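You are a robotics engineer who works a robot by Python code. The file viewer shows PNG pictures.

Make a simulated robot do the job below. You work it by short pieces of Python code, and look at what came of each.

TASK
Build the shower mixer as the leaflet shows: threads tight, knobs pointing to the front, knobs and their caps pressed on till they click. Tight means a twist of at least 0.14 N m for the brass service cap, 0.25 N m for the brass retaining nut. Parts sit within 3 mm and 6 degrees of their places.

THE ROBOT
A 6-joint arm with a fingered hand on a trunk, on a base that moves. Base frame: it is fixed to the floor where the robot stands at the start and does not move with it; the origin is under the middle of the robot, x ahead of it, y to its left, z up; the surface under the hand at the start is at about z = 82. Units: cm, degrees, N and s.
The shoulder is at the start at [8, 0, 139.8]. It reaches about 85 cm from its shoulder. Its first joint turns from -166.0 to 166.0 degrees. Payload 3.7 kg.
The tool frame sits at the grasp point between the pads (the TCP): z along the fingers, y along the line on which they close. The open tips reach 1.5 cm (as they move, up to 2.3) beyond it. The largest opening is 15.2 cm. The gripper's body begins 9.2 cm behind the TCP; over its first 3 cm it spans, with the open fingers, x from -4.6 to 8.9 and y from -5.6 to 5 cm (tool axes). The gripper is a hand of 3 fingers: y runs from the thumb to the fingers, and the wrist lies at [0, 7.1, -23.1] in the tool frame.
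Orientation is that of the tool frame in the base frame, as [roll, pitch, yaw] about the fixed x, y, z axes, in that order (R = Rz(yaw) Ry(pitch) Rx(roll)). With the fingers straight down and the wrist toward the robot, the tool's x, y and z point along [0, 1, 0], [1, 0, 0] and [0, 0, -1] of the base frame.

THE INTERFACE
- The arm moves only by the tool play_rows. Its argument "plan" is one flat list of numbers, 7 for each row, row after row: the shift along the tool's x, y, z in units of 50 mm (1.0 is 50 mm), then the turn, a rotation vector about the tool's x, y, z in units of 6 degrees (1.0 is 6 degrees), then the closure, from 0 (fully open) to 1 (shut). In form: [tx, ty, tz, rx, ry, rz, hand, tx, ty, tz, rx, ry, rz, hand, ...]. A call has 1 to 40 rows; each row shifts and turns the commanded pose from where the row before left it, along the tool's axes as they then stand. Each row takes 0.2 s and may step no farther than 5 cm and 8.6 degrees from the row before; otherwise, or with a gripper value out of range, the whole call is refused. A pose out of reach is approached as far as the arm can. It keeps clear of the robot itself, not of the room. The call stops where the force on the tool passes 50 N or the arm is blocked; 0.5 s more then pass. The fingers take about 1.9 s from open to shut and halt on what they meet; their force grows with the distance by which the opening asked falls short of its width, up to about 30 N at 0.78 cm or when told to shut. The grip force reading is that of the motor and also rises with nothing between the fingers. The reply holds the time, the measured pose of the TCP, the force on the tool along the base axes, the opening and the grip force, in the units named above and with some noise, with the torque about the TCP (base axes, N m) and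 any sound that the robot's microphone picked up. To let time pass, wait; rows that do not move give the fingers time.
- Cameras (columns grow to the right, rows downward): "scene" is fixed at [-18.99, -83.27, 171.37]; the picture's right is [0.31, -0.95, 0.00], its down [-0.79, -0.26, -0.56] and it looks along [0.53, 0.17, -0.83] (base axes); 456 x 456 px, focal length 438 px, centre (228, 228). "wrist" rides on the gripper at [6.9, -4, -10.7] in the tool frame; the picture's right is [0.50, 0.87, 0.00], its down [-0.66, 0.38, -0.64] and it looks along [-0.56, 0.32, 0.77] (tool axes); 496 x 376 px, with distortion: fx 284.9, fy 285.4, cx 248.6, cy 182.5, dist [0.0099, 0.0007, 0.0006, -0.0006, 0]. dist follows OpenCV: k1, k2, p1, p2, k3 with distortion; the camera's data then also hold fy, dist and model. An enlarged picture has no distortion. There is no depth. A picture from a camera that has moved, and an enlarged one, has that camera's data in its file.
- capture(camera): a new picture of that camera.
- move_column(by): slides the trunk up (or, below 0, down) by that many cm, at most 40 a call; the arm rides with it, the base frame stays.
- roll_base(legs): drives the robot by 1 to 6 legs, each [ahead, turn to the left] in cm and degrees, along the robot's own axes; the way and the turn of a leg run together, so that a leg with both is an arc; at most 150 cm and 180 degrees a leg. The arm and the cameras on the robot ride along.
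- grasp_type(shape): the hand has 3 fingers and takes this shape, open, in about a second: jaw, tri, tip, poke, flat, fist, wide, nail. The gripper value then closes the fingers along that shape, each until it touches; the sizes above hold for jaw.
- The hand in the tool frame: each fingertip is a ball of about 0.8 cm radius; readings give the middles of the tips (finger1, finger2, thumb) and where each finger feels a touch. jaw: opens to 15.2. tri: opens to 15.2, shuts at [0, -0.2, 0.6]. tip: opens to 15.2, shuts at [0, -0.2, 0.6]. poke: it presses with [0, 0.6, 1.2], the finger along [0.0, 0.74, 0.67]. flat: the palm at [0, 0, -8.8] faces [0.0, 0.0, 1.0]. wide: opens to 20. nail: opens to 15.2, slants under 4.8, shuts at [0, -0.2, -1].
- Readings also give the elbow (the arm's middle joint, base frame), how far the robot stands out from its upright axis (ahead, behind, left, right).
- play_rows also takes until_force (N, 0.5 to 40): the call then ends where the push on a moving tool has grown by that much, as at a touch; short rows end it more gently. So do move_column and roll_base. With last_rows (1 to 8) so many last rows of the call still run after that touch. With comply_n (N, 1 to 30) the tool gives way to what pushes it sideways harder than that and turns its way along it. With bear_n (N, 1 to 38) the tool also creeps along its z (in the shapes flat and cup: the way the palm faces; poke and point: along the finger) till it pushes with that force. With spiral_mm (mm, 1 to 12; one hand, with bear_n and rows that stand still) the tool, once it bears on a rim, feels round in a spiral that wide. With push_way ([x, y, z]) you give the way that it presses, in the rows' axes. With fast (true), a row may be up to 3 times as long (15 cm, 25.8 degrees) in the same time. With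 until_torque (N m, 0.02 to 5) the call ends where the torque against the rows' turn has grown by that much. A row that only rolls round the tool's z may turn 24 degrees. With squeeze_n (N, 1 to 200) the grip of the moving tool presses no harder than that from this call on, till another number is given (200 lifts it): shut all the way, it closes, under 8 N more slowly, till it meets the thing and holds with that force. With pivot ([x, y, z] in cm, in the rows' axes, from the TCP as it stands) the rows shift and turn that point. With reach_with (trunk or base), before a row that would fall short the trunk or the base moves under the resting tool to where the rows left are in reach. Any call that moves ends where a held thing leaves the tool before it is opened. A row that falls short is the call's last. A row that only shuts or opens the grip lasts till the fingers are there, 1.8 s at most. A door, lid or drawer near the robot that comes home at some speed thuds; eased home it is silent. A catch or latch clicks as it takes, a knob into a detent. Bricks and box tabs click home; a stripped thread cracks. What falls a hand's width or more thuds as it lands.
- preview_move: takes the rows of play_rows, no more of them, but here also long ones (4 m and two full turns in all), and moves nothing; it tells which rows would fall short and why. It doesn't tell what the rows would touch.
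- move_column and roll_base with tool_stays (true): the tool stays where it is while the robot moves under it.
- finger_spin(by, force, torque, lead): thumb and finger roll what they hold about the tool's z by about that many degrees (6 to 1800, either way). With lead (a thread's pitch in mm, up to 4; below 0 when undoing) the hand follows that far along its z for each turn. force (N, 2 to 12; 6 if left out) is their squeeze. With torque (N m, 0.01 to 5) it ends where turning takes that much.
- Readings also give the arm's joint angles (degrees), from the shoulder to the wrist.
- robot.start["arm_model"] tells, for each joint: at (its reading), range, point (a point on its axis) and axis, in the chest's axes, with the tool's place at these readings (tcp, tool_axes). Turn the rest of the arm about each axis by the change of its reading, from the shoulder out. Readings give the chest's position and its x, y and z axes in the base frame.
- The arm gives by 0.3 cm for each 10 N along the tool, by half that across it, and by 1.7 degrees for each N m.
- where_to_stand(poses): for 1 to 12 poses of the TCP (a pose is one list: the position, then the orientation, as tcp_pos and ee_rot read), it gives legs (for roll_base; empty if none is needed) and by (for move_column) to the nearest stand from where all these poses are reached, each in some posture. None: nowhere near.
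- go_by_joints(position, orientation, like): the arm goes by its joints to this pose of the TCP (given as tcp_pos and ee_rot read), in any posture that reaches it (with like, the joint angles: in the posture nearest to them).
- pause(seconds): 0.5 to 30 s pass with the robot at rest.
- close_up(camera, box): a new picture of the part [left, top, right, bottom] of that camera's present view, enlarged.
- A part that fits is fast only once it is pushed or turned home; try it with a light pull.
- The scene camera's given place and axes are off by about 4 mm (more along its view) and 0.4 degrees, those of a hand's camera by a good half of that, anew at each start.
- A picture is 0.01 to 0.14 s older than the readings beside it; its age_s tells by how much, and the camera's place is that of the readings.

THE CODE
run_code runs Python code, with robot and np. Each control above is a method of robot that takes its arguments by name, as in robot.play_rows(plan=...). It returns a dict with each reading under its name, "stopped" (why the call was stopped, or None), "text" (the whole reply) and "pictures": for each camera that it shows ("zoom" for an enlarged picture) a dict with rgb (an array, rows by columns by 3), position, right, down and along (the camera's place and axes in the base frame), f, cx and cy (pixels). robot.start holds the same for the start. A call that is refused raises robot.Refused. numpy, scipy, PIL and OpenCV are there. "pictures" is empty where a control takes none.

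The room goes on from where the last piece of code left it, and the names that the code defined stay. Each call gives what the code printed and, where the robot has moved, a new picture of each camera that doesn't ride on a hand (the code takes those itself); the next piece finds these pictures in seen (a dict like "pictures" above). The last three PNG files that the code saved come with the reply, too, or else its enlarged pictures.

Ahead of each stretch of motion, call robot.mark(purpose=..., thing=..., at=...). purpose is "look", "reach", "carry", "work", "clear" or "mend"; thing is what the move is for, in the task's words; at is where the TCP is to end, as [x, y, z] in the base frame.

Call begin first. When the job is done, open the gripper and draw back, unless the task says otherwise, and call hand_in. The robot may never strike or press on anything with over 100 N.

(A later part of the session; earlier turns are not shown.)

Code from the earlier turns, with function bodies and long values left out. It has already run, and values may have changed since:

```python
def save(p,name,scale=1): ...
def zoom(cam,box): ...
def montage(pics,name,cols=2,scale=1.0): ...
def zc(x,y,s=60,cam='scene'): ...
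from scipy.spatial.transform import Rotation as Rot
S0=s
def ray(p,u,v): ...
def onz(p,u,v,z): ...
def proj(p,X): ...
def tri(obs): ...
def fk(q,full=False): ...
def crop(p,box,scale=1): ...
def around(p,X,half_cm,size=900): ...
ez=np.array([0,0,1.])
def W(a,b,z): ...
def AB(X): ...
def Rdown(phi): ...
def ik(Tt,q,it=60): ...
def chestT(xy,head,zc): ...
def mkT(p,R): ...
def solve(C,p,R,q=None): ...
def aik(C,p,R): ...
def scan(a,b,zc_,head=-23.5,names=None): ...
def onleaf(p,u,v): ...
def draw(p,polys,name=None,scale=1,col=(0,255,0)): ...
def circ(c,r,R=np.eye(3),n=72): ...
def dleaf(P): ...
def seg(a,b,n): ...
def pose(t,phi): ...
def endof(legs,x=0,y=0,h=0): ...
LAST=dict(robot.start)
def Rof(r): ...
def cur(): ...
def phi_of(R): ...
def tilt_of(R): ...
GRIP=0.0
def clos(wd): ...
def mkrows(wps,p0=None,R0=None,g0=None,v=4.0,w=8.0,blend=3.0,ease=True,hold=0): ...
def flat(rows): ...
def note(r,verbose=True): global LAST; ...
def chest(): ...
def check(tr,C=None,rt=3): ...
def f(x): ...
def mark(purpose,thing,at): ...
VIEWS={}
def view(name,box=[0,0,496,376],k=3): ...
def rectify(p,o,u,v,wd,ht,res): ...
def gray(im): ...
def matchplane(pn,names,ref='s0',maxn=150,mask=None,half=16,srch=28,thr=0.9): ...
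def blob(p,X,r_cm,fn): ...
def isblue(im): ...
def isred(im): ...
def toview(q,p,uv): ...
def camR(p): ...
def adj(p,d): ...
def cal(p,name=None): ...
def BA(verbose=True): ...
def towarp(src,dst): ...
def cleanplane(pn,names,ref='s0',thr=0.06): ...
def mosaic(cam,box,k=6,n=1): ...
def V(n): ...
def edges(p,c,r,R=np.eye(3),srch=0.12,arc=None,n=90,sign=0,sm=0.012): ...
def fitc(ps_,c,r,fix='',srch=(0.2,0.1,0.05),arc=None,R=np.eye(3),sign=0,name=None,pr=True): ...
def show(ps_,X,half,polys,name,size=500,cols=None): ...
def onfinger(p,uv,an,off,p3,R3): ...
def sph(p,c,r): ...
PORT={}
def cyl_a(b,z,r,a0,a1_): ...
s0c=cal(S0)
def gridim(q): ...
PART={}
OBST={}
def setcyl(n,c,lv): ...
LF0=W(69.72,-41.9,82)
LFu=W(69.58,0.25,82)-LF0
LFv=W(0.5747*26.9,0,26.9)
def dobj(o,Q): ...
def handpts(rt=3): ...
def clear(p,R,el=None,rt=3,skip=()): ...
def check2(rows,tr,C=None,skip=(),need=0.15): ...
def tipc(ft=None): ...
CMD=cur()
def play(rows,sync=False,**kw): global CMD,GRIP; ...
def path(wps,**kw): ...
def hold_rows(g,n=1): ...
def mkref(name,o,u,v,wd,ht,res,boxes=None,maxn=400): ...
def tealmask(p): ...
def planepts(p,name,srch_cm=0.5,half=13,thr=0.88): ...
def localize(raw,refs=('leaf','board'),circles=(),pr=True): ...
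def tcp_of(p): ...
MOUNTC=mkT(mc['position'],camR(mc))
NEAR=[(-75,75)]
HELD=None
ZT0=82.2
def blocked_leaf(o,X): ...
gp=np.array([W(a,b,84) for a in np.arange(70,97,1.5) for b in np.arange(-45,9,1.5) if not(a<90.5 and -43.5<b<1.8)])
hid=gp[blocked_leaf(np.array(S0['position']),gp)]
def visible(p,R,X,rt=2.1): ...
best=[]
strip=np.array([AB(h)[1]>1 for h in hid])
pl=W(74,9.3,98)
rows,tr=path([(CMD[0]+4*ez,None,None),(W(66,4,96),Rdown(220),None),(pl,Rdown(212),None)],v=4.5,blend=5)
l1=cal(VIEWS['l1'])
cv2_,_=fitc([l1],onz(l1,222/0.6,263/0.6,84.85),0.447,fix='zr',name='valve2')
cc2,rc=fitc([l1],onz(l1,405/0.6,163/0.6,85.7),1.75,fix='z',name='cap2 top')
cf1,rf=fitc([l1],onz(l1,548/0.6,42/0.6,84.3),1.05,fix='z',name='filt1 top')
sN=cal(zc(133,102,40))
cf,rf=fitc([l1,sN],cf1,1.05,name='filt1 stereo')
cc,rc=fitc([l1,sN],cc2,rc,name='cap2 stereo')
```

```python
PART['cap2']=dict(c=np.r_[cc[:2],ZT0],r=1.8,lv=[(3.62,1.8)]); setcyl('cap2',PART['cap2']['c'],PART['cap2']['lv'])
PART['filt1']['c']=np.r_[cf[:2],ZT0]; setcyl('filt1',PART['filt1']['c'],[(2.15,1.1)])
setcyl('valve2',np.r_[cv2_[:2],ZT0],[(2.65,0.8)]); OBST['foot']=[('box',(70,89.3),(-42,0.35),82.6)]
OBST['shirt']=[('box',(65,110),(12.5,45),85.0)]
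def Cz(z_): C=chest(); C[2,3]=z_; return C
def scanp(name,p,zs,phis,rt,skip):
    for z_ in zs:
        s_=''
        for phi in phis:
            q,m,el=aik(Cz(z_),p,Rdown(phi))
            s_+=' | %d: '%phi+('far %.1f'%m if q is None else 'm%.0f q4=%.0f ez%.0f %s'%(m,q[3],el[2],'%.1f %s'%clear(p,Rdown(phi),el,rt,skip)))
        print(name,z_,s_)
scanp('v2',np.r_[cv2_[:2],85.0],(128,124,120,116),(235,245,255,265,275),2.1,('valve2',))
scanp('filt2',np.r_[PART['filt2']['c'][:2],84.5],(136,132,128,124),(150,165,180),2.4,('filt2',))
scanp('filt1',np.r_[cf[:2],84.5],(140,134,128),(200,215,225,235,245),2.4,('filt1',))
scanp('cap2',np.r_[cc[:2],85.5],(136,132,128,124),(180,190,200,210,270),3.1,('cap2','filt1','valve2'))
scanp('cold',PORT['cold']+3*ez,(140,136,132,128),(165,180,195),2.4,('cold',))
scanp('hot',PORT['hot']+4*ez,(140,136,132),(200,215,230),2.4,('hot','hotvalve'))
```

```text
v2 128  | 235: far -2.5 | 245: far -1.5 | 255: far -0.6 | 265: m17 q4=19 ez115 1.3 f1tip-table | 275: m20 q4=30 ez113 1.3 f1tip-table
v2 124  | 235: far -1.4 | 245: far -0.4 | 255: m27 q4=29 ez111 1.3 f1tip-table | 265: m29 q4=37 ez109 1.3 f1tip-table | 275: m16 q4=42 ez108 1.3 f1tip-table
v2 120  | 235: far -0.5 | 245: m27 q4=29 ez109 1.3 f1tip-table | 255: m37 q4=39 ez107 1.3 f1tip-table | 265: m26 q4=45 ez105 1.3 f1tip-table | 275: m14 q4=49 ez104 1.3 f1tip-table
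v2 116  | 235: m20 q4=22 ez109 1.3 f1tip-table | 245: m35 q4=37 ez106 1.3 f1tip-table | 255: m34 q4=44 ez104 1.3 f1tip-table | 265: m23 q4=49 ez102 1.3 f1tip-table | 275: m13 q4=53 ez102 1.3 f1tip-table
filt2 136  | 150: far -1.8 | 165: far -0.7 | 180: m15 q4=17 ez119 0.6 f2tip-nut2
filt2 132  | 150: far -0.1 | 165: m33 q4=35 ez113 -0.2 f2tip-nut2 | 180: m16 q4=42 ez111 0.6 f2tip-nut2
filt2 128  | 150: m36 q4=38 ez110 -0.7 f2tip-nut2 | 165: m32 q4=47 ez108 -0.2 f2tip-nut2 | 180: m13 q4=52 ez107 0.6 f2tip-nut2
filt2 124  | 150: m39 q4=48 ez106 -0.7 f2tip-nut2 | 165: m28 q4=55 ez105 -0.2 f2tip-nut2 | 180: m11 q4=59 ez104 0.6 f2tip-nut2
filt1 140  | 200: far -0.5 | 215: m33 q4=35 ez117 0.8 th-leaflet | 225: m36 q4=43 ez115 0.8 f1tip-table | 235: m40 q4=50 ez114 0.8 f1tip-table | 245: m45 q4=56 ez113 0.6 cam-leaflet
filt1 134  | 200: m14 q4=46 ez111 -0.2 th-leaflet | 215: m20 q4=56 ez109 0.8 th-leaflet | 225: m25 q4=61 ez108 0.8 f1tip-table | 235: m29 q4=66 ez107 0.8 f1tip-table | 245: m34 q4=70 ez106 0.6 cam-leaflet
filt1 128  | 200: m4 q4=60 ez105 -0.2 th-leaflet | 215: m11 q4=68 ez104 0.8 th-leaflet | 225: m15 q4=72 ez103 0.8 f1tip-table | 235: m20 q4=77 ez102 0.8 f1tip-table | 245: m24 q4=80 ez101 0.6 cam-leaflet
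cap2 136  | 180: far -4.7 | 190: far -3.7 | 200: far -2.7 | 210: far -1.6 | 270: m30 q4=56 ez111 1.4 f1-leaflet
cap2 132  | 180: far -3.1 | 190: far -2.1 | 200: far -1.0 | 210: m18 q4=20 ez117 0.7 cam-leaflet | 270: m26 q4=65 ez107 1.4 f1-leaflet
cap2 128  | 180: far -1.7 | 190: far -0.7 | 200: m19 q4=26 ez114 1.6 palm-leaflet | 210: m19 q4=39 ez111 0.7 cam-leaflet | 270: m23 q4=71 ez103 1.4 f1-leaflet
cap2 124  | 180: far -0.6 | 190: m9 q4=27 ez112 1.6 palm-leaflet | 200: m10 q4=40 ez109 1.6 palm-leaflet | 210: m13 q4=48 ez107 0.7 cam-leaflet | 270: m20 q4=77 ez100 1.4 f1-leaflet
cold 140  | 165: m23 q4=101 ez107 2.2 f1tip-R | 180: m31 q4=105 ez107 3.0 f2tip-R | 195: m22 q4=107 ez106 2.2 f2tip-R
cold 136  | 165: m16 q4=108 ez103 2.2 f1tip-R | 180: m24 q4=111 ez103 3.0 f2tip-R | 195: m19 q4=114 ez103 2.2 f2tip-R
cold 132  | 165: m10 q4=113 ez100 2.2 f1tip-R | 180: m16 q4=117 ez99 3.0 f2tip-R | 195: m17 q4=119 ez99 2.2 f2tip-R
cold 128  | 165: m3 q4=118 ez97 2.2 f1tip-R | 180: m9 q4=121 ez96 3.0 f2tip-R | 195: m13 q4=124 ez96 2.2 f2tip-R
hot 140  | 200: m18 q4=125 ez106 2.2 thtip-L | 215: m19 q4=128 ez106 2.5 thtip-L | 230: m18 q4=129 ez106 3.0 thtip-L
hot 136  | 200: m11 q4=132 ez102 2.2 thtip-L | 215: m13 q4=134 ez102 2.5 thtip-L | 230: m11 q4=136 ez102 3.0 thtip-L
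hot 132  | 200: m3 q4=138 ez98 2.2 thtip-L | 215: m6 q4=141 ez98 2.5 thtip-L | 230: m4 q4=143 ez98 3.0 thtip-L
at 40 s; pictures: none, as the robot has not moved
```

```python
def column(by,**kw):
    global CMD
    z0=LAST['chest position'][2]; r=robot.move_column(by=by,**kw); note(r)
    dz=r['chest position'][2]-z0
    if not kw.get('tool_stays'): CMD=(CMD[0]+ez*(by if abs(dz-by)<0.12 else dz),CMD[1])
    print('    chest dz %.2f'%dz,'meas-cmd',AB(cur()[0]-CMD[0])); return r
def colcheck(p,R,by,skip=(),C=None):
    C=chest() if C is None else C; q,m,el=aik(C,p,R); rt=HELD or 0.95+7.47*(1-GRIP)
    print('  column',min(clear(p+k*ez,R,el+k*ez,rt,skip) for k in np.linspace(0,by,30)))
R=Rdown(262); pp=W(87.5,8.0,105.5)
mark('reach','second check valve',np.r_[cv2_[:2],85])
rows,tr=path([(W(80,10,103.5),Rdown(235),None),(pp,R,None)],v=4,blend=4)
ok=check2(rows,tr); colcheck(pp,R,-17); print(aik(chest(),pp,R))
print(aik(Cz(122.7),np.r_[cv2_[:2],85],R))
```

```text
rows 8 joint margin (9.9, array([ -51.,   46.,    0.,   59.,  -41., -105.,  -95.])) clear (2.5, 'f1-leaflet') elbow z 119 | every row is in reach
  column (2.29, 'f1-leaflet')
(array([ -40.16,   60.33,    0.  ,   43.17,  -24.46,  -71.57, -141.22]), np.float64(30.78244925698084), array([ 51.28, -26.65, 125.87]))
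(array([ -38.26,   59.04,    0.  ,   38.42,  -24.43,  -65.3 , -140.36]), np.float64(31.643673698844935), array([ 51.06, -27.71, 108.15]))
at 40 s; pictures: scene
```

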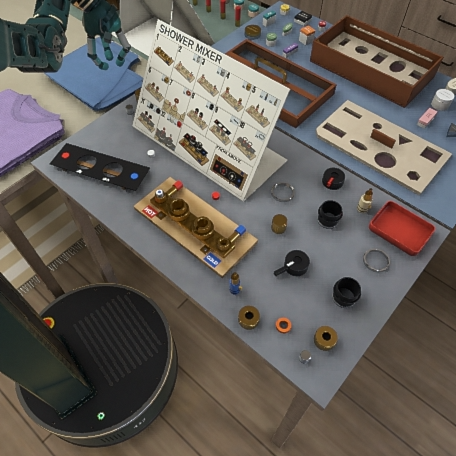

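```python
play(rows)
if LAST['stopped'] is None:
    column(-17)
    m=view('l2',k=3); save(m,'a.png',0.7)
    z=cal(m); dd=blob(z,cv2_,2,isblue); c,_=fitc([z],onz(z,*dd,84.85),0.447,fix='zr',name='valve2'); print('tcp by camera - cmd',AB(tcp_of(z)[0]-CMD[0]))
```

```text
t 41.8 tcp(ab) [ 87.58   7.83 105.57] phi 261.9 tilt [-0.06  0.31] F(ab) [ 0.33  0.25 -0.2 ] Tq [0.01, 0.0, -0.01] w 2.77 gf 0.0 stop: None
    fingertips: [[1.77, 1.0, 0.61], [-1.81, 1.17, 0.52], [0.01, -2.15, 0.65]] | joint angles: [-39.9, 60.7, 0.0, 42.4, -24.2, -71.1, -141.2] | joints allow a turn about the tool's z of: [20.0, -20.0]
    meas-cmd [ 0.08 -0.17  0.07] [ 0.31 -0.07 -0.1 ]
t 44.5 tcp(ab) [87.69  7.88 88.68] phi 261.8 tilt [0.06 0.4 ] F(ab) [ 0.28  0.12 -0.5 ] Tq [0.01, 0.03, 0.02] w 2.77 gf 0.1 stop: None
    fingertips: [[1.77, 1.0, 0.61], [-1.81, 1.17, 0.52], [0.01, -2.15, 0.65]] | joint angles: [-39.9, 60.7, 0.0, 42.7, -24.2, -71.3, -141.1]
    chest dz -16.89 meas-cmd [ 0.19 -0.12  0.18]
valve2 [88.386  5.976 84.85 ] r 0.447 med 0.003 n 90
tcp by camera - cmd [ 0.24 -0.15  0.16]
at 44 s; pictures: scene, a.png
```

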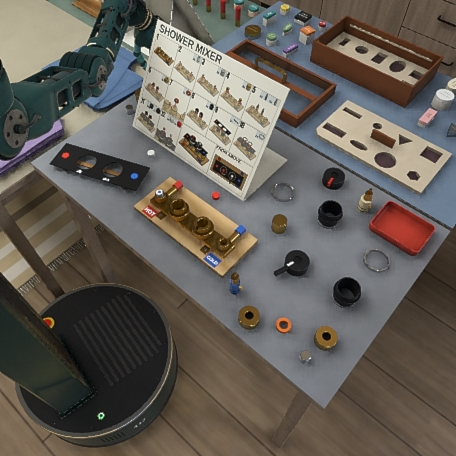

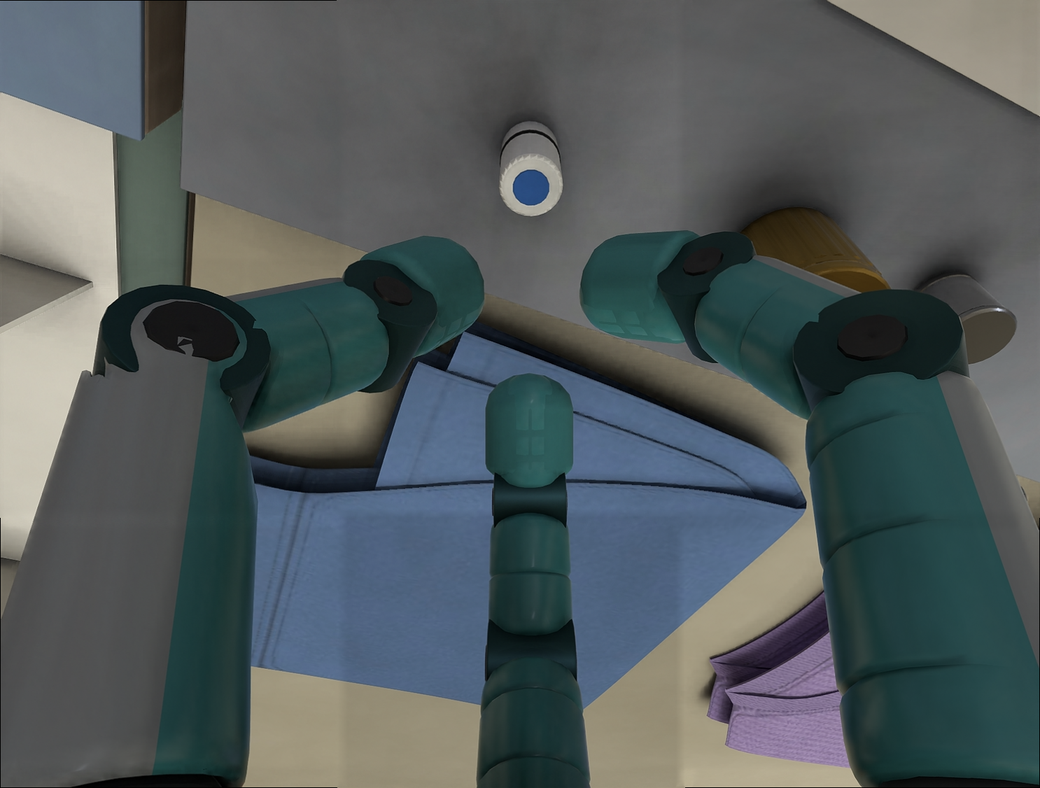

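```python
MOUNTC[:3,3]-=np.array([0.16,-0.03,0])
def sync(z):
    global CMD
    p,R=tcp_of(z); print('    sync by',AB(p-CMD[0]),np.degrees(Rot.from_matrix(R@CMD[1].T).as_rotvec())); CMD=(p,CMD[1])
sync(z); cv2_=c
pg=np.r_[cv2_[:2],85.05]
rows,tr=path([(pg+2.2*ez,None,None),(pg,None,None)],v=1.6,blend=0.6)
if check2(rows,tr,skip=('valve2',)):
    play(rows)
    z=cal(zoom('wrist',[200,110,300,200])); dd=blob(z,cv2_,1.5,isblue); c,_=fitc([z],onz(z,*dd,84.85),0.447,fix='r',name='valve2')
    p,R=tcp_of(z); print('in tool',R.T@(c-p)); draw(z,[circ(c,0.447),circ(c-2.45*ez,0.78)],'c.png',1.5)
```

```text
sync by [ 0.25 -0.32  0.16] [ 0.25 -0.16 -0.18]
  rows 5 joint margin (29.7, array([ -39.,   59.,    0.,   43.,  -24.,  -70., -142.])) clear (1.32, 'f1tip-table') elbow z 108 | every row is in reach
t 45.8 tcp(ab) [88.3   6.01 85.01] phi 261.8 tilt [-0.16  0.33] F(ab) [ 0.04 -0.09 -0.2 ] Tq [0.03, -0.01, 0.02] w 2.77 gf 0.0 stop: None
    fingertips: [[1.77, 1.0, 0.61], [-1.81, 1.17, 0.52], [0.01, -2.15, 0.65]] | joint angles: [-38.1, 58.9, 0.0, 38.4, -24.2, -65.2, -140.2] | joints allow a turn about the tool's z of: [10.0, -20.0]
    meas-cmd [-0.09  0.03 -0.04] [ 0.36  0.01 -0.2 ]
valve2 [88.291  6.039 85.005] r 0.447 med 0.003 n 90
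in tool [-0.02 -0.11  0.05]
at 46 s; pictures: scene, c.png
```

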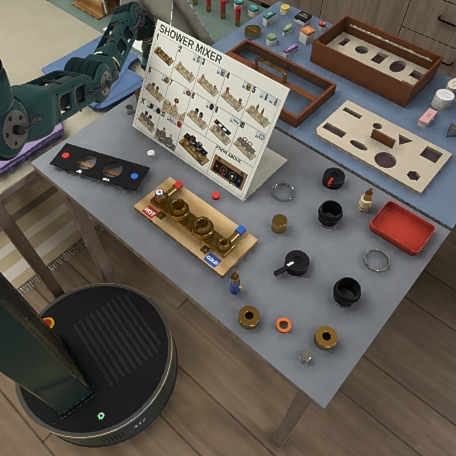

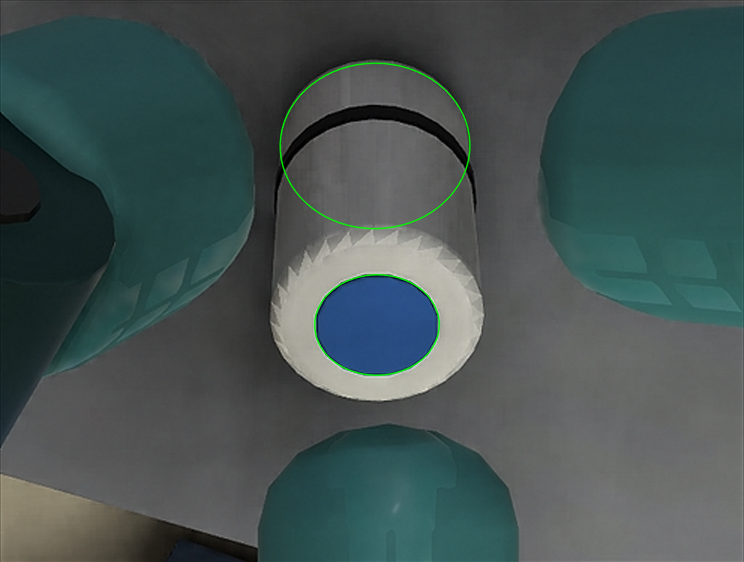

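```python
def grip(dxy=(0,0),dz=0,sq=8):
    rows=hold_rows(1.0)
    if np.linalg.norm([*dxy,dz])>0.05: rows=np.vstack([[dxy[0]/5,dxy[1]/5,dz/5,0,0,0,GRIP],rows])
    r=play(rows,squeeze_n=sq); print('    tips',tipc()); return r
grip((-0.02,-0.11))
z=cal(zoom('wrist',[200,110,300,200])); c,_=fitc([z],c,0.447,fix='r',name='valve2'); cb,_=fitc([z],c-2.45*ez,0.78,fix='zr',arc=[(-45,45)],name='foot',srch=(0.12,0.06))
p,R=tcp_of(z); print('in tool',R.T@(c-p),R.T@(cb-p)); draw(z,[circ(c,0.447),circ(cb,0.78)],'c.png',1.5)
HELD=1.5; del OBST['valve2']
colcheck(*CMD,11)
Cn=Cz(133.5); off=85.05-ZT0
Rc=Rdown(188); ph=PORT['cold']+ez*(0.5+off)
rows,tr=mkrows([(W(81,10,96),Rdown(235),None),(W(67,6,96),Rdown(220),None),(W(58,-25,96),Rdown(215),None),(ph+1.5*ez,Rc,None),(ph,Rc,None)],CMD[0]+10.7*ez,CMD[1],v=4.8,blend=6)
for row,(p,R) in zip(rows,tr):
    q,m,el=aik(Cn,p,R); print(AB(p),round(phi_of(R)),round(m),q[3].round(),clear(p,R,el,1.5))
```

```text
t 47.2 tcp(ab) [88.43  6.08 85.  ] phi 261.8 tilt [-0.06  0.31] F(ab) [-0.71  0.13  0.  ] Tq [0.01, 0.05, 0.02] w 1.49 gf 8.5 stop: None
    fingertips: [[1.18, 0.71, 0.49], [-1.14, 0.68, 0.46], [0.05, -1.44, 0.57]] | touch: [[0.57, 0.35, 0.52], [-0.65, 0.42, 0.5], [-0.03, -0.71, 0.56]] | joint angles: [-38.1, 59.4, 0.0, 37.3, -24.3, -64.6, -140.0] | joints allow a turn about the tool's z of: [10.0, -20.0]
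    meas-cmd [-0.07  0.1  -0.05] [ 0.31 -0.07 -0.2 ]
    tips (array([ 0.03, -0.06,  0.51]), np.float64(1.3827560260481746))
valve2 [88.41   6.059 84.966] r 0.447 med 0.004 n 90
foot [88.46   6.057 82.516] r 0.780 med 0.001 n 22
in tool [-0.04  0.03 -0.02] [-0.04 -0.02  2.43]
  column (1.32, 'f1tip-table')
[87.81  6.35 95.77] 260 34 40.0 (2.08, 'palm-leaflet')
[85.84  7.41 95.84] 252 41 45.0 (0.89, 'cam-leaflet')
[83.62  8.59 95.91] 244 34 48.0 (-2.05, 'cam-leaflet')
[80.86  9.21 95.97] 236 25 54.0 (1.44, 'cam-leaflet')
[77.15  8.83 96.  ] 231 16 66.0 (4.08, 'th-leaflet')
[72.64  7.61 96.  ] 226 6 80.0 (3.31, 'th-leaflet')
[68.72  5.6  96.  ] 221 -1 91.0 (5.52, 'th-leaflet')
[66.11  2.29 96.  ] 219 -5 102.0 (7.82, 'th-leaflet')
[64.63 -2.16 96.  ] 219 -7 112.0 (9.16, 'thtip-leaflet')
[63.3  -6.76 96.  ] 218 -7 120.0 (10.35, 'thtip-leaflet')
[ 61.96 -11.36  96.  ] 217 -6 127.0 (10.5, 'f1tip-plate')
[ 60.63 -15.96  96.  ] 216 -5 133.0 (10.5, 'f1tip-plate')
[ 59.31 -20.56  95.99] 216 -2 138.0 (8.67, 'f1tip-hotvalve')
[ 58.24 -25.18  95.71] 215 1 141.0 (6.49, 'f1tip-hotvalve')
[ 57.53 -29.84  95.09] 209 4 139.0 (5.45, 'thtip-L')
[ 57.06 -34.53  94.23] 204 8 136.0 (4.38, 'f1tip-L')
[ 56.59 -39.21  93.36] 198 12 131.0 (3.51, 'thtip-R')
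[ 56.13 -43.9   92.49] 193 15 125.0 (2.64, 'f2tip-R')
[ 55.74 -47.89  91.58] 188 19 119.0 (3.31, 'thtip-cold')
[ 55.72 -48.05  90.22] 188 21 117.0 (1.95, 'thtip-cold')
at 47 s; pictures: scene, c.png
```

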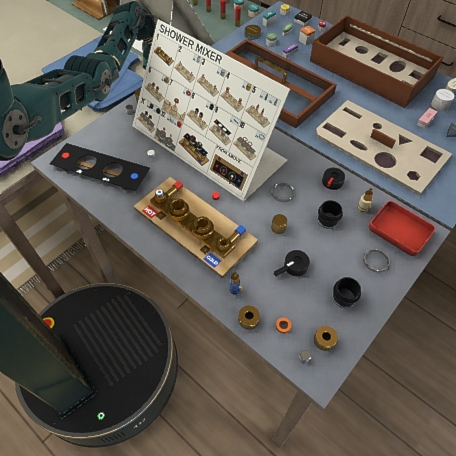

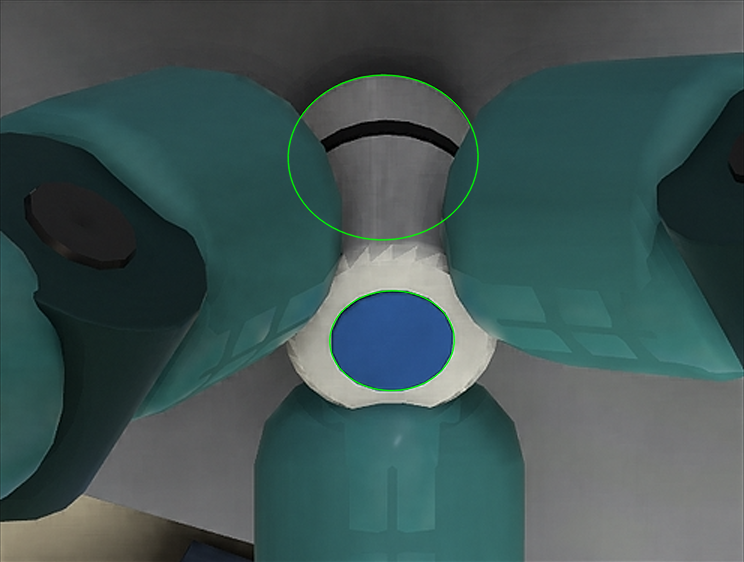

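```python
off=2.65+0.0
p1=CMD[0]+W(-0.8,1.9,2.2)
rowsA,trA=path([(CMD[0]+1.0*ez,None,None),(p1,None,None)],v=1.5,blend=0.5); check2(rowsA,trA)
colcheck(p1,CMD[1],17); Cn=Cz(139.75)
ph=PORT['cold']+ez*(0.55+off)
def listing(rows,tr,C=None,skip=()):
    for row,(p,R) in zip(rows,tr):
        q,m,el=aik(chest() if C is None else C,p,R); print(AB(p),round(phi_of(R)),'m',round(m),None if q is None else q[[3,5,6]].round(),clear(p,R,el,HELD or 0.95+7.47*(1-row[6]),skip))
wps=[(W(77,8,102.5),Rdown(255),None),(W(66,-4,97),Rdown(242),None),(W(60,-27,94.5),Rdown(218),None),(ph+1.8*ez,Rc,None),(ph,Rc,None)]
rows,tr=mkrows(wps,p1+17*ez,CMD[1],v=4.8,blend=6); listing(rows,tr,Cn)
```

```text
rows 4 joint margin (30.9, array([ -39.,   59.,    0.,   40.,  -24.,  -68., -141.])) clear (1.79, 'f1tip-table') elbow z 108 | every row is in reach
  column (2.16, 'f2tip-shirt')
[ 86.28   7.9  104.02] 261 m 32 [  49.  -73. -140.] (2.65, 'f1-leaflet')
[ 82.26   7.94 103.36] 258 m 33 [  64.  -82. -139.] (4.26, 'cam-leaflet')
[ 78.03   7.37 102.48] 255 m 25 [  77.  -90. -138.] (4.58, 'th-leaflet')
[ 74.54   5.26 101.25] 252 m 20 [  88.  -95. -137.] (3.08, 'th-leaflet')
[71.58  2.09 99.79] 249 m 17 [  97.  -98. -136.] (3.49, 'th-leaflet')
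[68.7  -1.16 98.35] 245 m 15 [ 106. -100. -135.] (5.41, 'th-leaflet')
[66.38 -4.79 97.23] 242 m 14 [ 113. -101. -135.] (7.01, 'th-leaflet')
[64.74 -8.88 96.48] 237 m 13 [ 118. -102. -135.] (8.27, 'th-leaflet')
[ 63.58 -13.3   95.99] 232 m 14 [ 122. -101. -136.] (9.28, 'th-leaflet')
[ 62.42 -17.72  95.51] 228 m 15 [ 125. -100. -137.] (10.01, 'f1tip-plate')
[ 61.27 -22.14  95.03] 223 m 17 [ 127.  -98. -140.] (7.42, 'f1tip-hotvalve')
[ 60.18 -26.58  94.53] 218 m 19 [ 128.  -95. -142.] (5.57, 'f1tip-hotvalve')
[ 59.19 -31.03  93.99] 212 m 21 [ 126.  -93. -144.] (4.3, 'f1tip-L')
[ 58.27 -35.5   93.44] 206 m 23 [ 124.  -91. -145.] (3.59, 'f1tip-L')
[ 57.36 -39.97  92.88] 200 m 27 [ 120.  -88. -145.] (3.03, 'f1tip-R')
[ 56.45 -44.44  92.32] 193 m 27 [ 115.  -86. -145.] (2.54, 'f1tip-R')
[ 55.73 -47.99  91.45] 188 m 28 [ 109.  -84. -144.] (3.18, 'thtip-cold')
[ 55.72 -48.05  90.07] 188 m 29 [ 107.  -81. -143.] (1.81, 'thtip-cold')
at 47 s; pictures: scene
```

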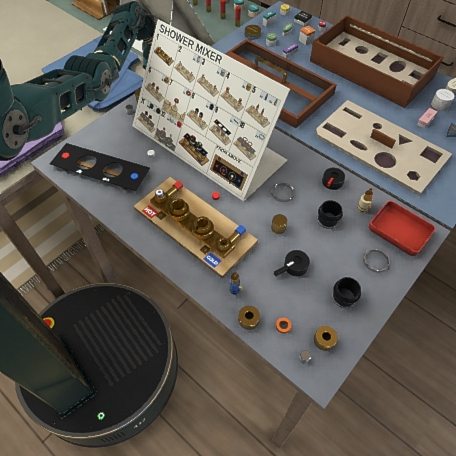

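```python
def locview(name,box=[190,90,310,200],circles=(),refs=('leaf','board'),dosync=True):
    full=view(name+'f',k=3); zh=view(name,box,k=6); d=localize(full,refs=refs,circles=circles)
    z=adj(cal(zh),d); f_=adj(cal(full),d)
    if dosync: sync(z)
    return z,f_
mark('carry','second check valve',ph-1.8*ez)
play(rowsA); column(17)
rows,tr=path(wps,v=4.8,blend=6,hold=1)
if check2(rows,tr):
    play(rows)
    z,f_=locview('c1',circles=[(PORT['cold']-0.04*ez,1.335,NEAR)])
    p,R=tcp_of(z); c,_=fitc([z],p+R@np.array([-0.04,0.03,0]),0.447,fix='r',name='dot'); cb,_=fitc([z],c-2.45*ez,0.78,fix='zr',arc=[(-45,45)],name='foot',srch=(0.12,0.06))
    print('in tool',R.T@(c-p),R.T@(cb-p))
    draw(z,[circ(PORT['cold'],0.92),circ(PORT['cold']-0.04*ez,1.335),circ(c,0.447),circ(cb,0.78)],'c.png',1)
```

```text
t 48.4 tcp(ab) [87.59  7.93 87.31] phi 261.8 tilt [-0.06  0.31] F(ab) [-0.56  1.28 -0.8 ] Tq [0.0, -0.03, 0.0] w 1.32 gf 8.1 stop: None
    fingertips: [[1.18, 0.67, 0.6], [-1.14, 0.68, 0.46], [0.08, -1.35, 0.52]] | touch: [[0.6, 0.41, 0.56], [-0.74, 0.36, 0.51], [-0.06, -0.63, 0.47]] | joint angles: [-40.1, 60.2, 0.0, 40.5, -24.8, -69.0, -139.8] | joints allow a turn about the tool's z of: [10.0, -20.0]
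    meas-cmd [-0.11  0.05  0.06] [ 0.31 -0.07 -0.2 ]
t 51.1 tcp(ab) [ 87.48   7.95 104.19] phi 261.8 tilt [-0.06  0.31] F(ab) [-0.05 -0.13  0.1 ] Tq [0.06, 0.0, -0.01] w 1.47 gf 8.3 stop: None
    fingertips: [[1.23, 0.66, 0.56], [-1.14, 0.68, 0.46], [0.08, -1.35, 0.52]] | touch: [[0.53, 0.43, 0.53], [-0.62, 0.4, 0.48], [0.02, -0.72, 0.45]] | joint angles: [-40.1, 60.3, 0.0, 40.2, -24.7, -68.9, -139.7]
    chest dz 16.84 meas-cmd [-0.21  0.07  0.1 ]
  rows 18 joint margin (12.9, array([ -38.,    9.,    0.,  118.,  -35., -102., -135.])) clear (1.81, 'thtip-cold') elbow z 105 | every row is in reach
t 55.4 tcp(ab) [ 55.26 -47.79  89.73] phi 187.9 tilt [0.06 0.31] F(ab) [-0.28 -0.12  0.2 ] Tq [0.0, 0.0, 0.04] w 1.43 gf 8.1 stop: None
    fingertips: [[1.12, 0.63, 0.44], [-1.14, 0.68, 0.46], [0.08, -1.35, 0.52]] | touch: [[0.61, 0.4, 0.48], [-0.72, 0.34, 0.46], [-0.02, -0.78, 0.46]] | joint angles: [31.1, 5.0, 0.0, 108.0, -24.8, -81.5, -142.7] | joints allow a turn about the tool's z of: [60.0, -20.0]
    meas-cmd [-0.46  0.26 -0.34] [ 0.26 -0.18 -0.1 ]
loc d [ 0.036 -0.141 -0.019 -0.244 -0.025 -0.035] sd [0.011 0.011 0.011 0.022 0.023 0.016] [(132, 0.004), (62, 0.004), (24, 0.011)]
    sync by [-0.58  0.25 -0.17] [ 0.22 -0.42 -0.11]
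dot [ 55.18  -47.798  89.958] r 0.447 med 0.004 n 90
foot [ 55.183 -47.789  87.508] r 0.780 med 0.002 n 22
in tool [-0.04 -0.01 -0.06] [-0.03 -0.01  2.39]
at 55 s; pictures: scene, c.png
```

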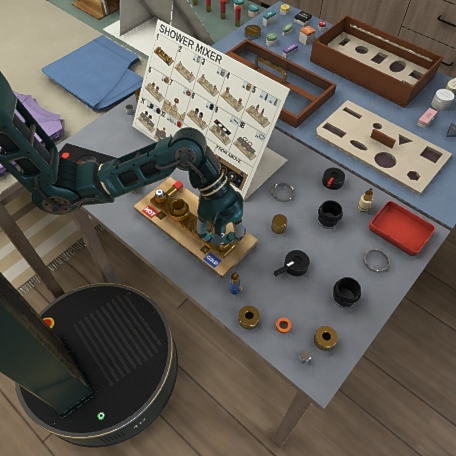

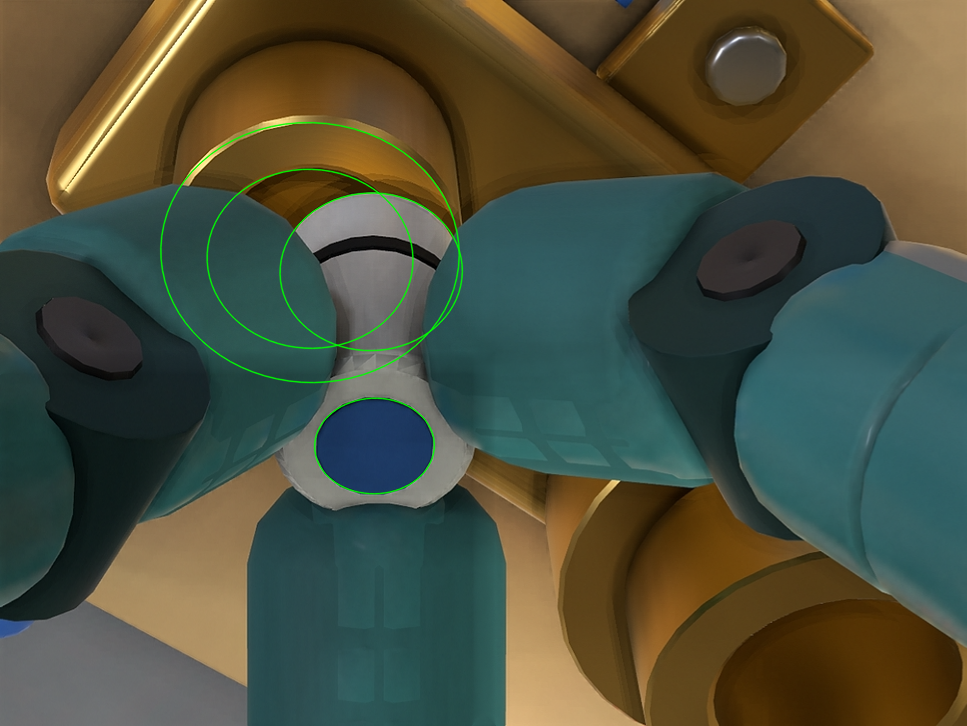

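```python
CMD=(CMD[0],Rot.from_rotvec(np.radians([0.18,-0.15,-0.14])).as_matrix()@CMD[1])
def insert(dl,depth,first=0.15,v=0.45,uf=4,R=None,**kw):
    dl=np.array(dl,float); dl[2]=0; p=CMD[0]+dl
    r1,t1=path([(p-first*ez,R,None)],v=0.5,w=4,ease=False)
    r2,t2=mkrows([(p-depth*ez,None,None)],*t1[-1],v=v,ease=False)
    print('  shift',AB(dl),'rows',len(r1),len(r2))
    return play(np.vstack([r1,r2]),until_force=uf,**kw)
insert(PORT['cold']-cb,1.55,first=0.05)
z=cal(zoom('wrist',[190,90,310,200])); save(z,'c.png',1.5)
```

```text
shift [ 0.54 -0.26  0.  ] rows 2 4
t 57.1 tcp(ab) [ 55.77 -48.12  88.41] phi 187.9 tilt [0.07 0.21] F(ab) [-0.07  0.41  0.2 ] Tq [0.03, 0.03, 0.0] w 1.51 gf 5.4 stop: None
    fingertips: [[1.23, 0.72, 0.52], [-1.14, 0.68, 0.46], [0.08, -1.35, 0.52]] | touch: [[0.56, 0.34, 0.53], [-0.74, 0.37, 0.49], [-0.01, -0.72, 0.48]] | joint angles: [30.8, 5.5, 0.0, 104.0, -25.2, -78.4, -141.0] | joints allow a turn about the tool's z of: [60.0, -20.0]
    meas-cmd [ 0.09 -0.06  0.06] [-0.01 -0.    0.04]
at 57 s; pictures: scene, c.png
```

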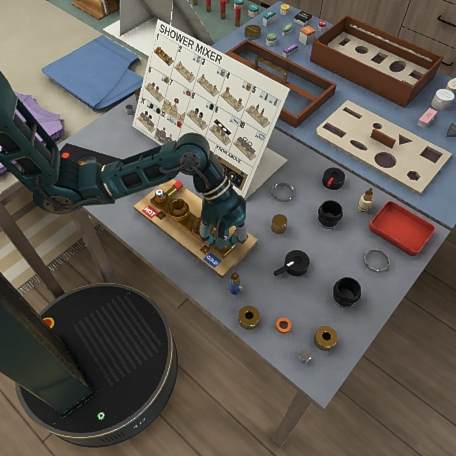

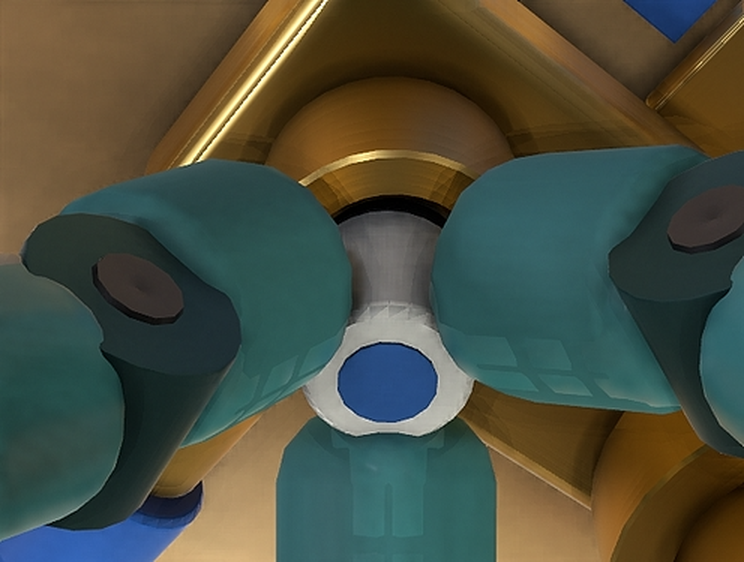

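```python
mark('clear','second check valve',CMD[0]+4*ez)
play(hold_rows(clos(3.1))); HELD=None
z,f_=locview('c2',circles=[(PORT['cold']-0.04*ez,1.335,NEAR)])
dd=blob(z,PORT['cold']+1*ez,1.5,isblue); c,_=fitc([z],onz(z,*dd,87.9),0.447,fix='r',name='valve top')
draw(z,[circ(PORT['cold']-0.04*ez,1.335),circ(c,0.447)],'c.png',0.6)
setcyl('coldvalve',PORT['cold'],[(1.05,0.8)])
def sc_at(X,half=16):
    uv=proj(s0c,X)[0]; return cal(zc(uv[0],uv[1],2*half))
zs=sc_at(PART['filt2']['c']); cf2,_=fitc([zs],np.r_[PART['filt2']['c'][:2],84.31],1.07,fix='z',name='filt2'); draw(zs,[circ(cf2,1.07),circ(np.r_[cf2[:2],82.25],1.1)],'a.png',1.3)
R=Rdown(184); pp=np.r_[cf2[:2],95.3]
rows,tr=path([(CMD[0]+5*ez,None,None),(W(53,-58,95),None,None),(pp,R,None)],v=4.8,blend=4); check2(rows,tr,skip=('cold','coldvalve')); colcheck(pp,R,-8)
print(aik(Cz(131.7),np.r_[cf2[:2],84.4],R),clear(np.r_[cf2[:2],84.4],R,None,2.45,('filt2',)))
```

```text
t 58.6 tcp(ab) [ 55.82 -48.16  88.41] phi 187.9 tilt [0.07 0.21] F(ab) [-0.52  1.19 -0.1 ] Tq [0.02, 0.0, -0.01] w 3.05 gf 0.1 stop: None
    mean force: [0.05, 0.22, 0.1] | fingertips: [[2.12, 1.25, 0.58], [-2.07, 1.04, 0.63], [0.05, -2.37, 0.58]] | joint angles: [30.8, 5.5, 0.0, 104.0, -25.2, -78.4, -141.0] | joints allow a turn about the tool's z of: [60.0, -20.0]
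    meas-cmd [ 0.14 -0.1   0.06] [-0.01 -0.    0.04]
loc d [ 0.026 -0.021 -0.025 -0.007  0.115  0.157] sd [0.015 0.022 0.025 0.054 0.04  0.033] [(104, 0.007), (30, 0.019), (34, 0.008)]
    sync by [ 0.09 -0.13  0.16] [0.12 0.07 0.1 ]
valve top [ 55.593 -48.092  88.004] r 0.447 med 0.003 n 90
filt2 [ 47.521 -77.349  84.31 ] r 1.062 med 0.010 n 87
  rows 9 joint margin (8.5, array([  60.,   43.,    0.,   58.,  -11.,  -62., -163.])) clear (2.76, 'f2tip-R') elbow z 106 | every row is in reach
  column (2.09, 'f2tip-filt2')
(array([  61.31,   46.38,    0.  ,   44.22,  -11.55,  -52.03, -161.87]), np.float64(10.128371504569543), array([ 17.53, -57.1 , 110.71])) (0.67, 'f1tip-table')
at 59 s; pictures: scene, c.png, a.png
```

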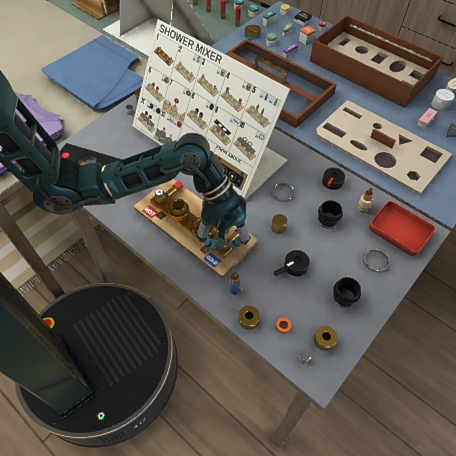

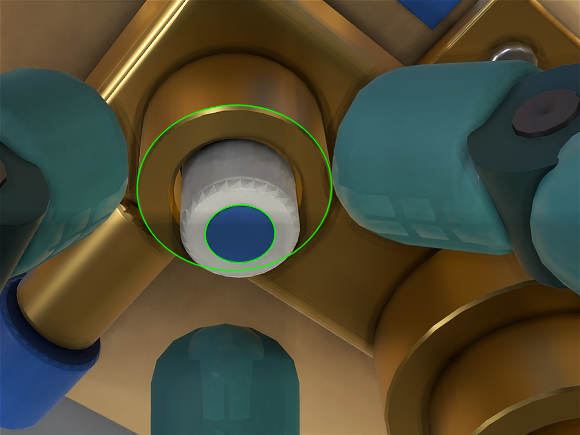

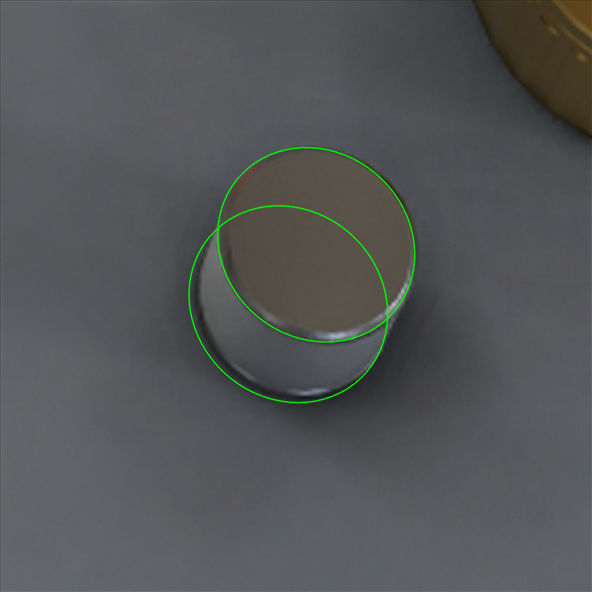

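```python
mark('reach','filter',np.r_[cf2[:2],84.4])
play(rows); column(-8)
m=view('f2',[150,40,350,240],k=5); z=cal(m); sync(z)
c,r_=fitc([z],cf2,1.07,fix='z',name='filt2',srch=(0.3,0.15,0.06)); draw(z,[circ(c,r_),circ(np.r_[c[:2],82.25],1.1)],'a.png',0.7)
zs=sc_at(cf2,25); save(zs,'b.png',1.5)
```

```text
t 60.9 tcp(ab) [ 47.54 -77.16  95.27] phi 184.1 tilt [-0.2  -0.01] F(ab) [-0.43  0.25  0.6 ] Tq [-0.01, -0.01, 0.0] w 3.05 gf 0.1 stop: None
    fingertips: [[2.06, 1.19, 0.72], [-2.05, 1.18, 0.59], [0.05, -2.37, 0.58]] | joint angles: [61.2, 45.2, 0.0, 52.7, -10.6, -59.3, -163.6] | joints allow a turn about the tool's z of: [40.0, 0.0]
    meas-cmd [ 0.02  0.19 -0.03] [0.07 0.19 0.1 ]
t 62.5 tcp(ab) [ 47.42 -77.25  87.37] phi 184.1 tilt [-0.19 -0.11] F(ab) [ 0.06 -0.63  0.2 ] Tq [0.0, 0.01, 0.01] w 3.05 gf 0.0 stop: None
    fingertips: [[2.06, 1.19, 0.72], [-2.05, 1.18, 0.59], [0.05, -2.37, 0.58]] | joint angles: [61.2, 45.1, 0.0, 53.0, -10.6, -59.3, -163.7]
    chest dz -7.86 meas-cmd [-0.1   0.1  -0.07]
    sync by [-0.17  0.19 -0.06] [-0.19  0.17  0.22]
filt2 [ 47.593 -77.226  84.31 ] r 1.007 med 0.006 n 86
at 62 s; pictures: scene, a.png, b.png
```

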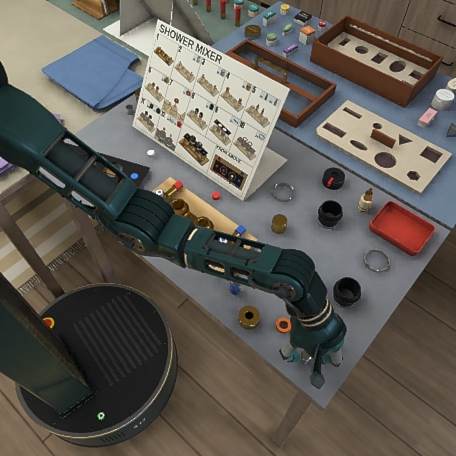

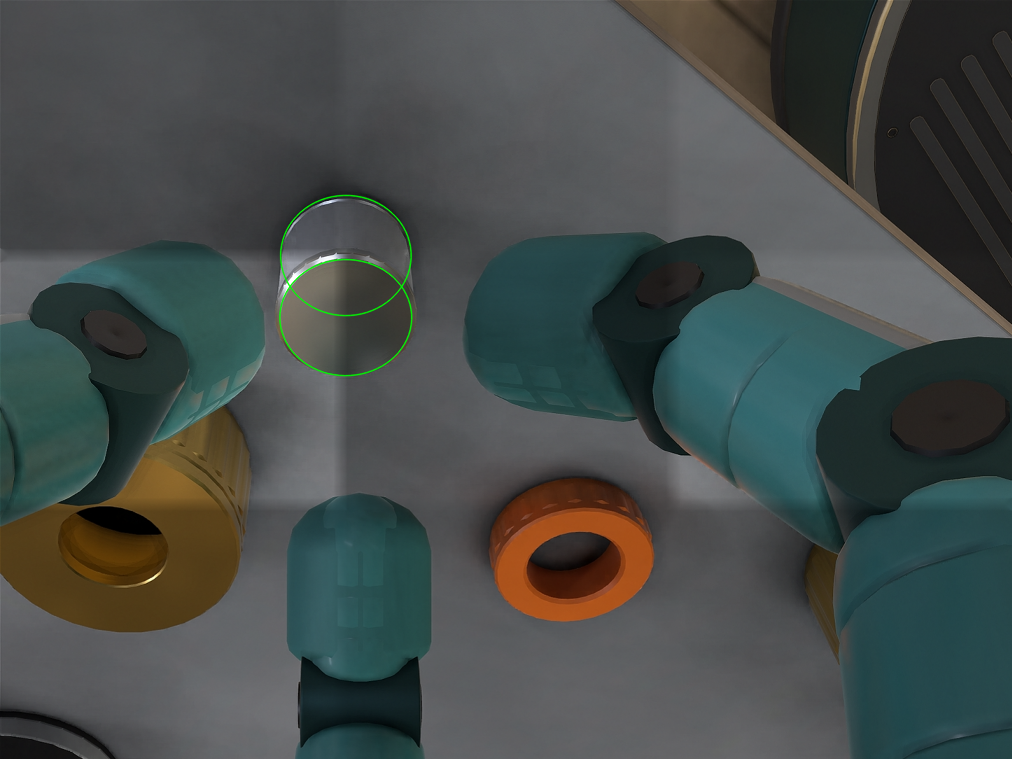

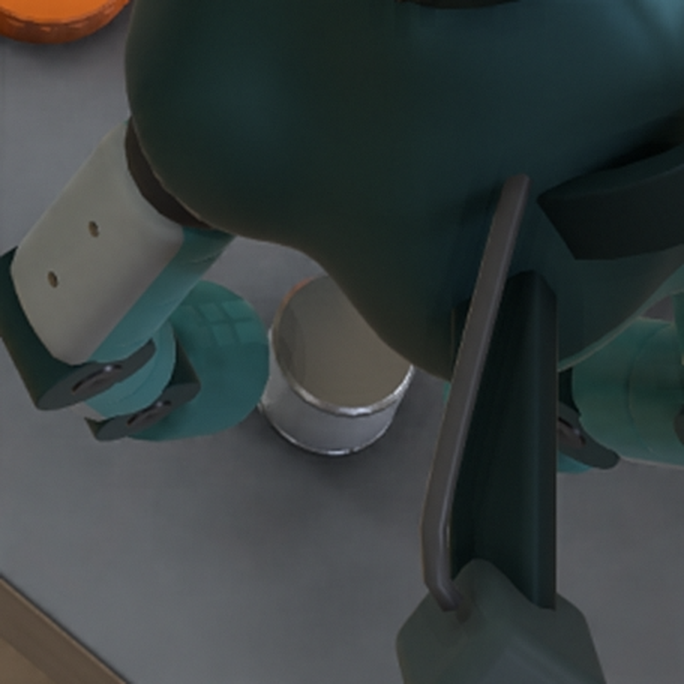

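```python
cf2=c; pg=np.r_[cf2[:2],84.3]
rows,tr=path([(pg+1.9*ez,None,None),(pg,None,None)],v=1.6,blend=0.6)
def intool(z,X): p,R=tcp_of(z); return R.T@(np.array(X)-p)
def wz(box=[190,90,310,200]):
    z=cal(zoom('wrist',box)); z['cx']-=0.5; z['cy']-=0.5; return z
if check2(rows,tr,skip=('filt2',)):
    play(rows)
    z=wz(); c,r_=fitc([z],cf2,1.0,fix='r',name='filt top'); print('in tool',intool(z,c)); draw(z,[circ(c,1.0),circ(c-2.05*ez,1.08)],'c.png',1.5)
```

```text
rows 4 joint margin (8.7, array([  61.,   45.,    0.,   52.,  -11.,  -58., -163.])) clear (0.57, 'f1tip-table') elbow z 110 | every row is in reach
t 63.7 tcp(ab) [ 47.74 -77.25  84.19] phi 184.1 tilt [-0.19 -0.11] F(ab) [-0.81 -0.9   0.  ] Tq [0.02, -0.04, -0.04] w 3.05 gf 0.0 stop: None
    fingertips: [[2.06, 1.19, 0.72], [-2.05, 1.18, 0.59], [0.05, -2.37, 0.58]] | joint angles: [61.0, 46.0, 0.0, 44.4, -11.9, -51.7, -161.5] | joints allow a turn about the tool's z of: [30.0, 0.0]
    meas-cmd [ 0.15 -0.02 -0.11] [-0.03  0.22  0.1 ]
filt top [ 47.264 -77.554  84.898] r 1.000 med 0.005 n 86
in tool [ 0.4  -0.29 -0.64]
at 64 s; pictures: scene, c.png
```

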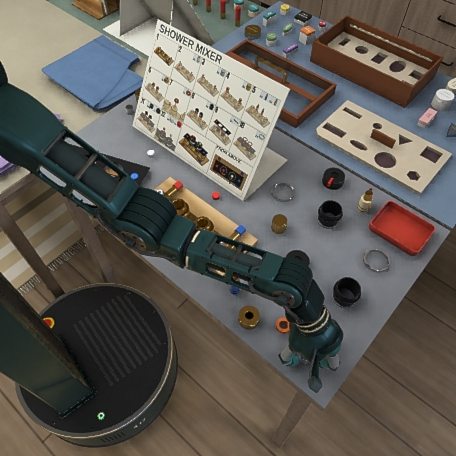

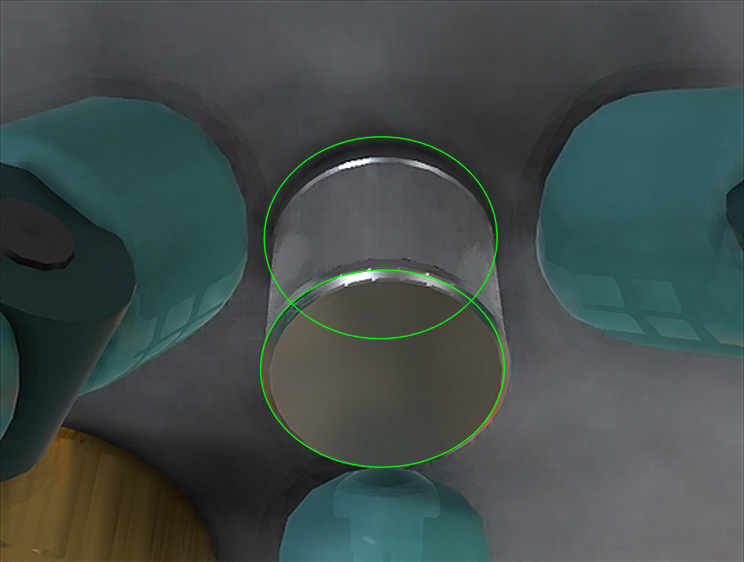

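```python
c,r_=fitc([z],cf2,1.0,fix='z',name='filt top',srch=(0.1,0.04)); t_=intool(z,c); print(t_)
grip(t_[:2] if np.linalg.norm(t_[:2])<0.3 else (0,0))
zg=view('f2g',[200,100,300,200],k=6); z=cal(zg); p,R=tcp_of(z)
c,r_=fitc([z],p+R@np.array([0,0,t_[2]]),1.0,fix='z',name='filt top',srch=(0.08,0.04)); print(intool(z,c))
cb,rb=fitc([z],c-2.0*ez,1.1,fix='zr',arc=[(-50,50)],name='foot',srch=(0.1,0.05)); print(intool(z,cb))
draw(z,[circ(c,r_),circ(cb,rb)],'c.png',1)
```

```text
filt top [ 47.642 -77.252  84.31 ] r 1.012 med 0.004 n 85
[-0.   -0.01 -0.05]
t 64.8 tcp(ab) [ 47.73 -77.24  84.19] phi 184.1 tilt [-0.19 -0.11] F(ab) [ 0.   0.  -0.7] Tq [0.02, 0.02, 0.03] w 1.66 gf 7.8 stop: None
    mean force: [0.06, 0.14, -0.04] | fingertips: [[1.41, 0.79, 0.55], [-1.47, 0.87, 0.53], [-0.02, -1.57, 0.58]] | touch: [[0.93, 0.5, 0.57], [-0.95, 0.6, 0.55], [0.03, -0.99, 0.58]] | joint angles: [61.0, 45.9, 0.0, 44.4, -11.9, -51.8, -161.6] | joints allow a turn about the tool's z of: [30.0, 0.0]
    meas-cmd [ 0.14 -0.02 -0.11] [-0.03  0.22  0.1 ]
    tips (array([-0.05,  0.06,  0.55]), np.float64(1.6325242386217729))
filt top [ 47.721 -77.18   84.3  ] r 1.035 med 0.015 n 45
[-0.1   0.04 -0.05]
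foot [ 47.709 -77.17   82.3  ] r 1.100 med 0.014 n 23
[-0.09  0.06  1.95]
at 65 s; pictures: scene, c.png
```

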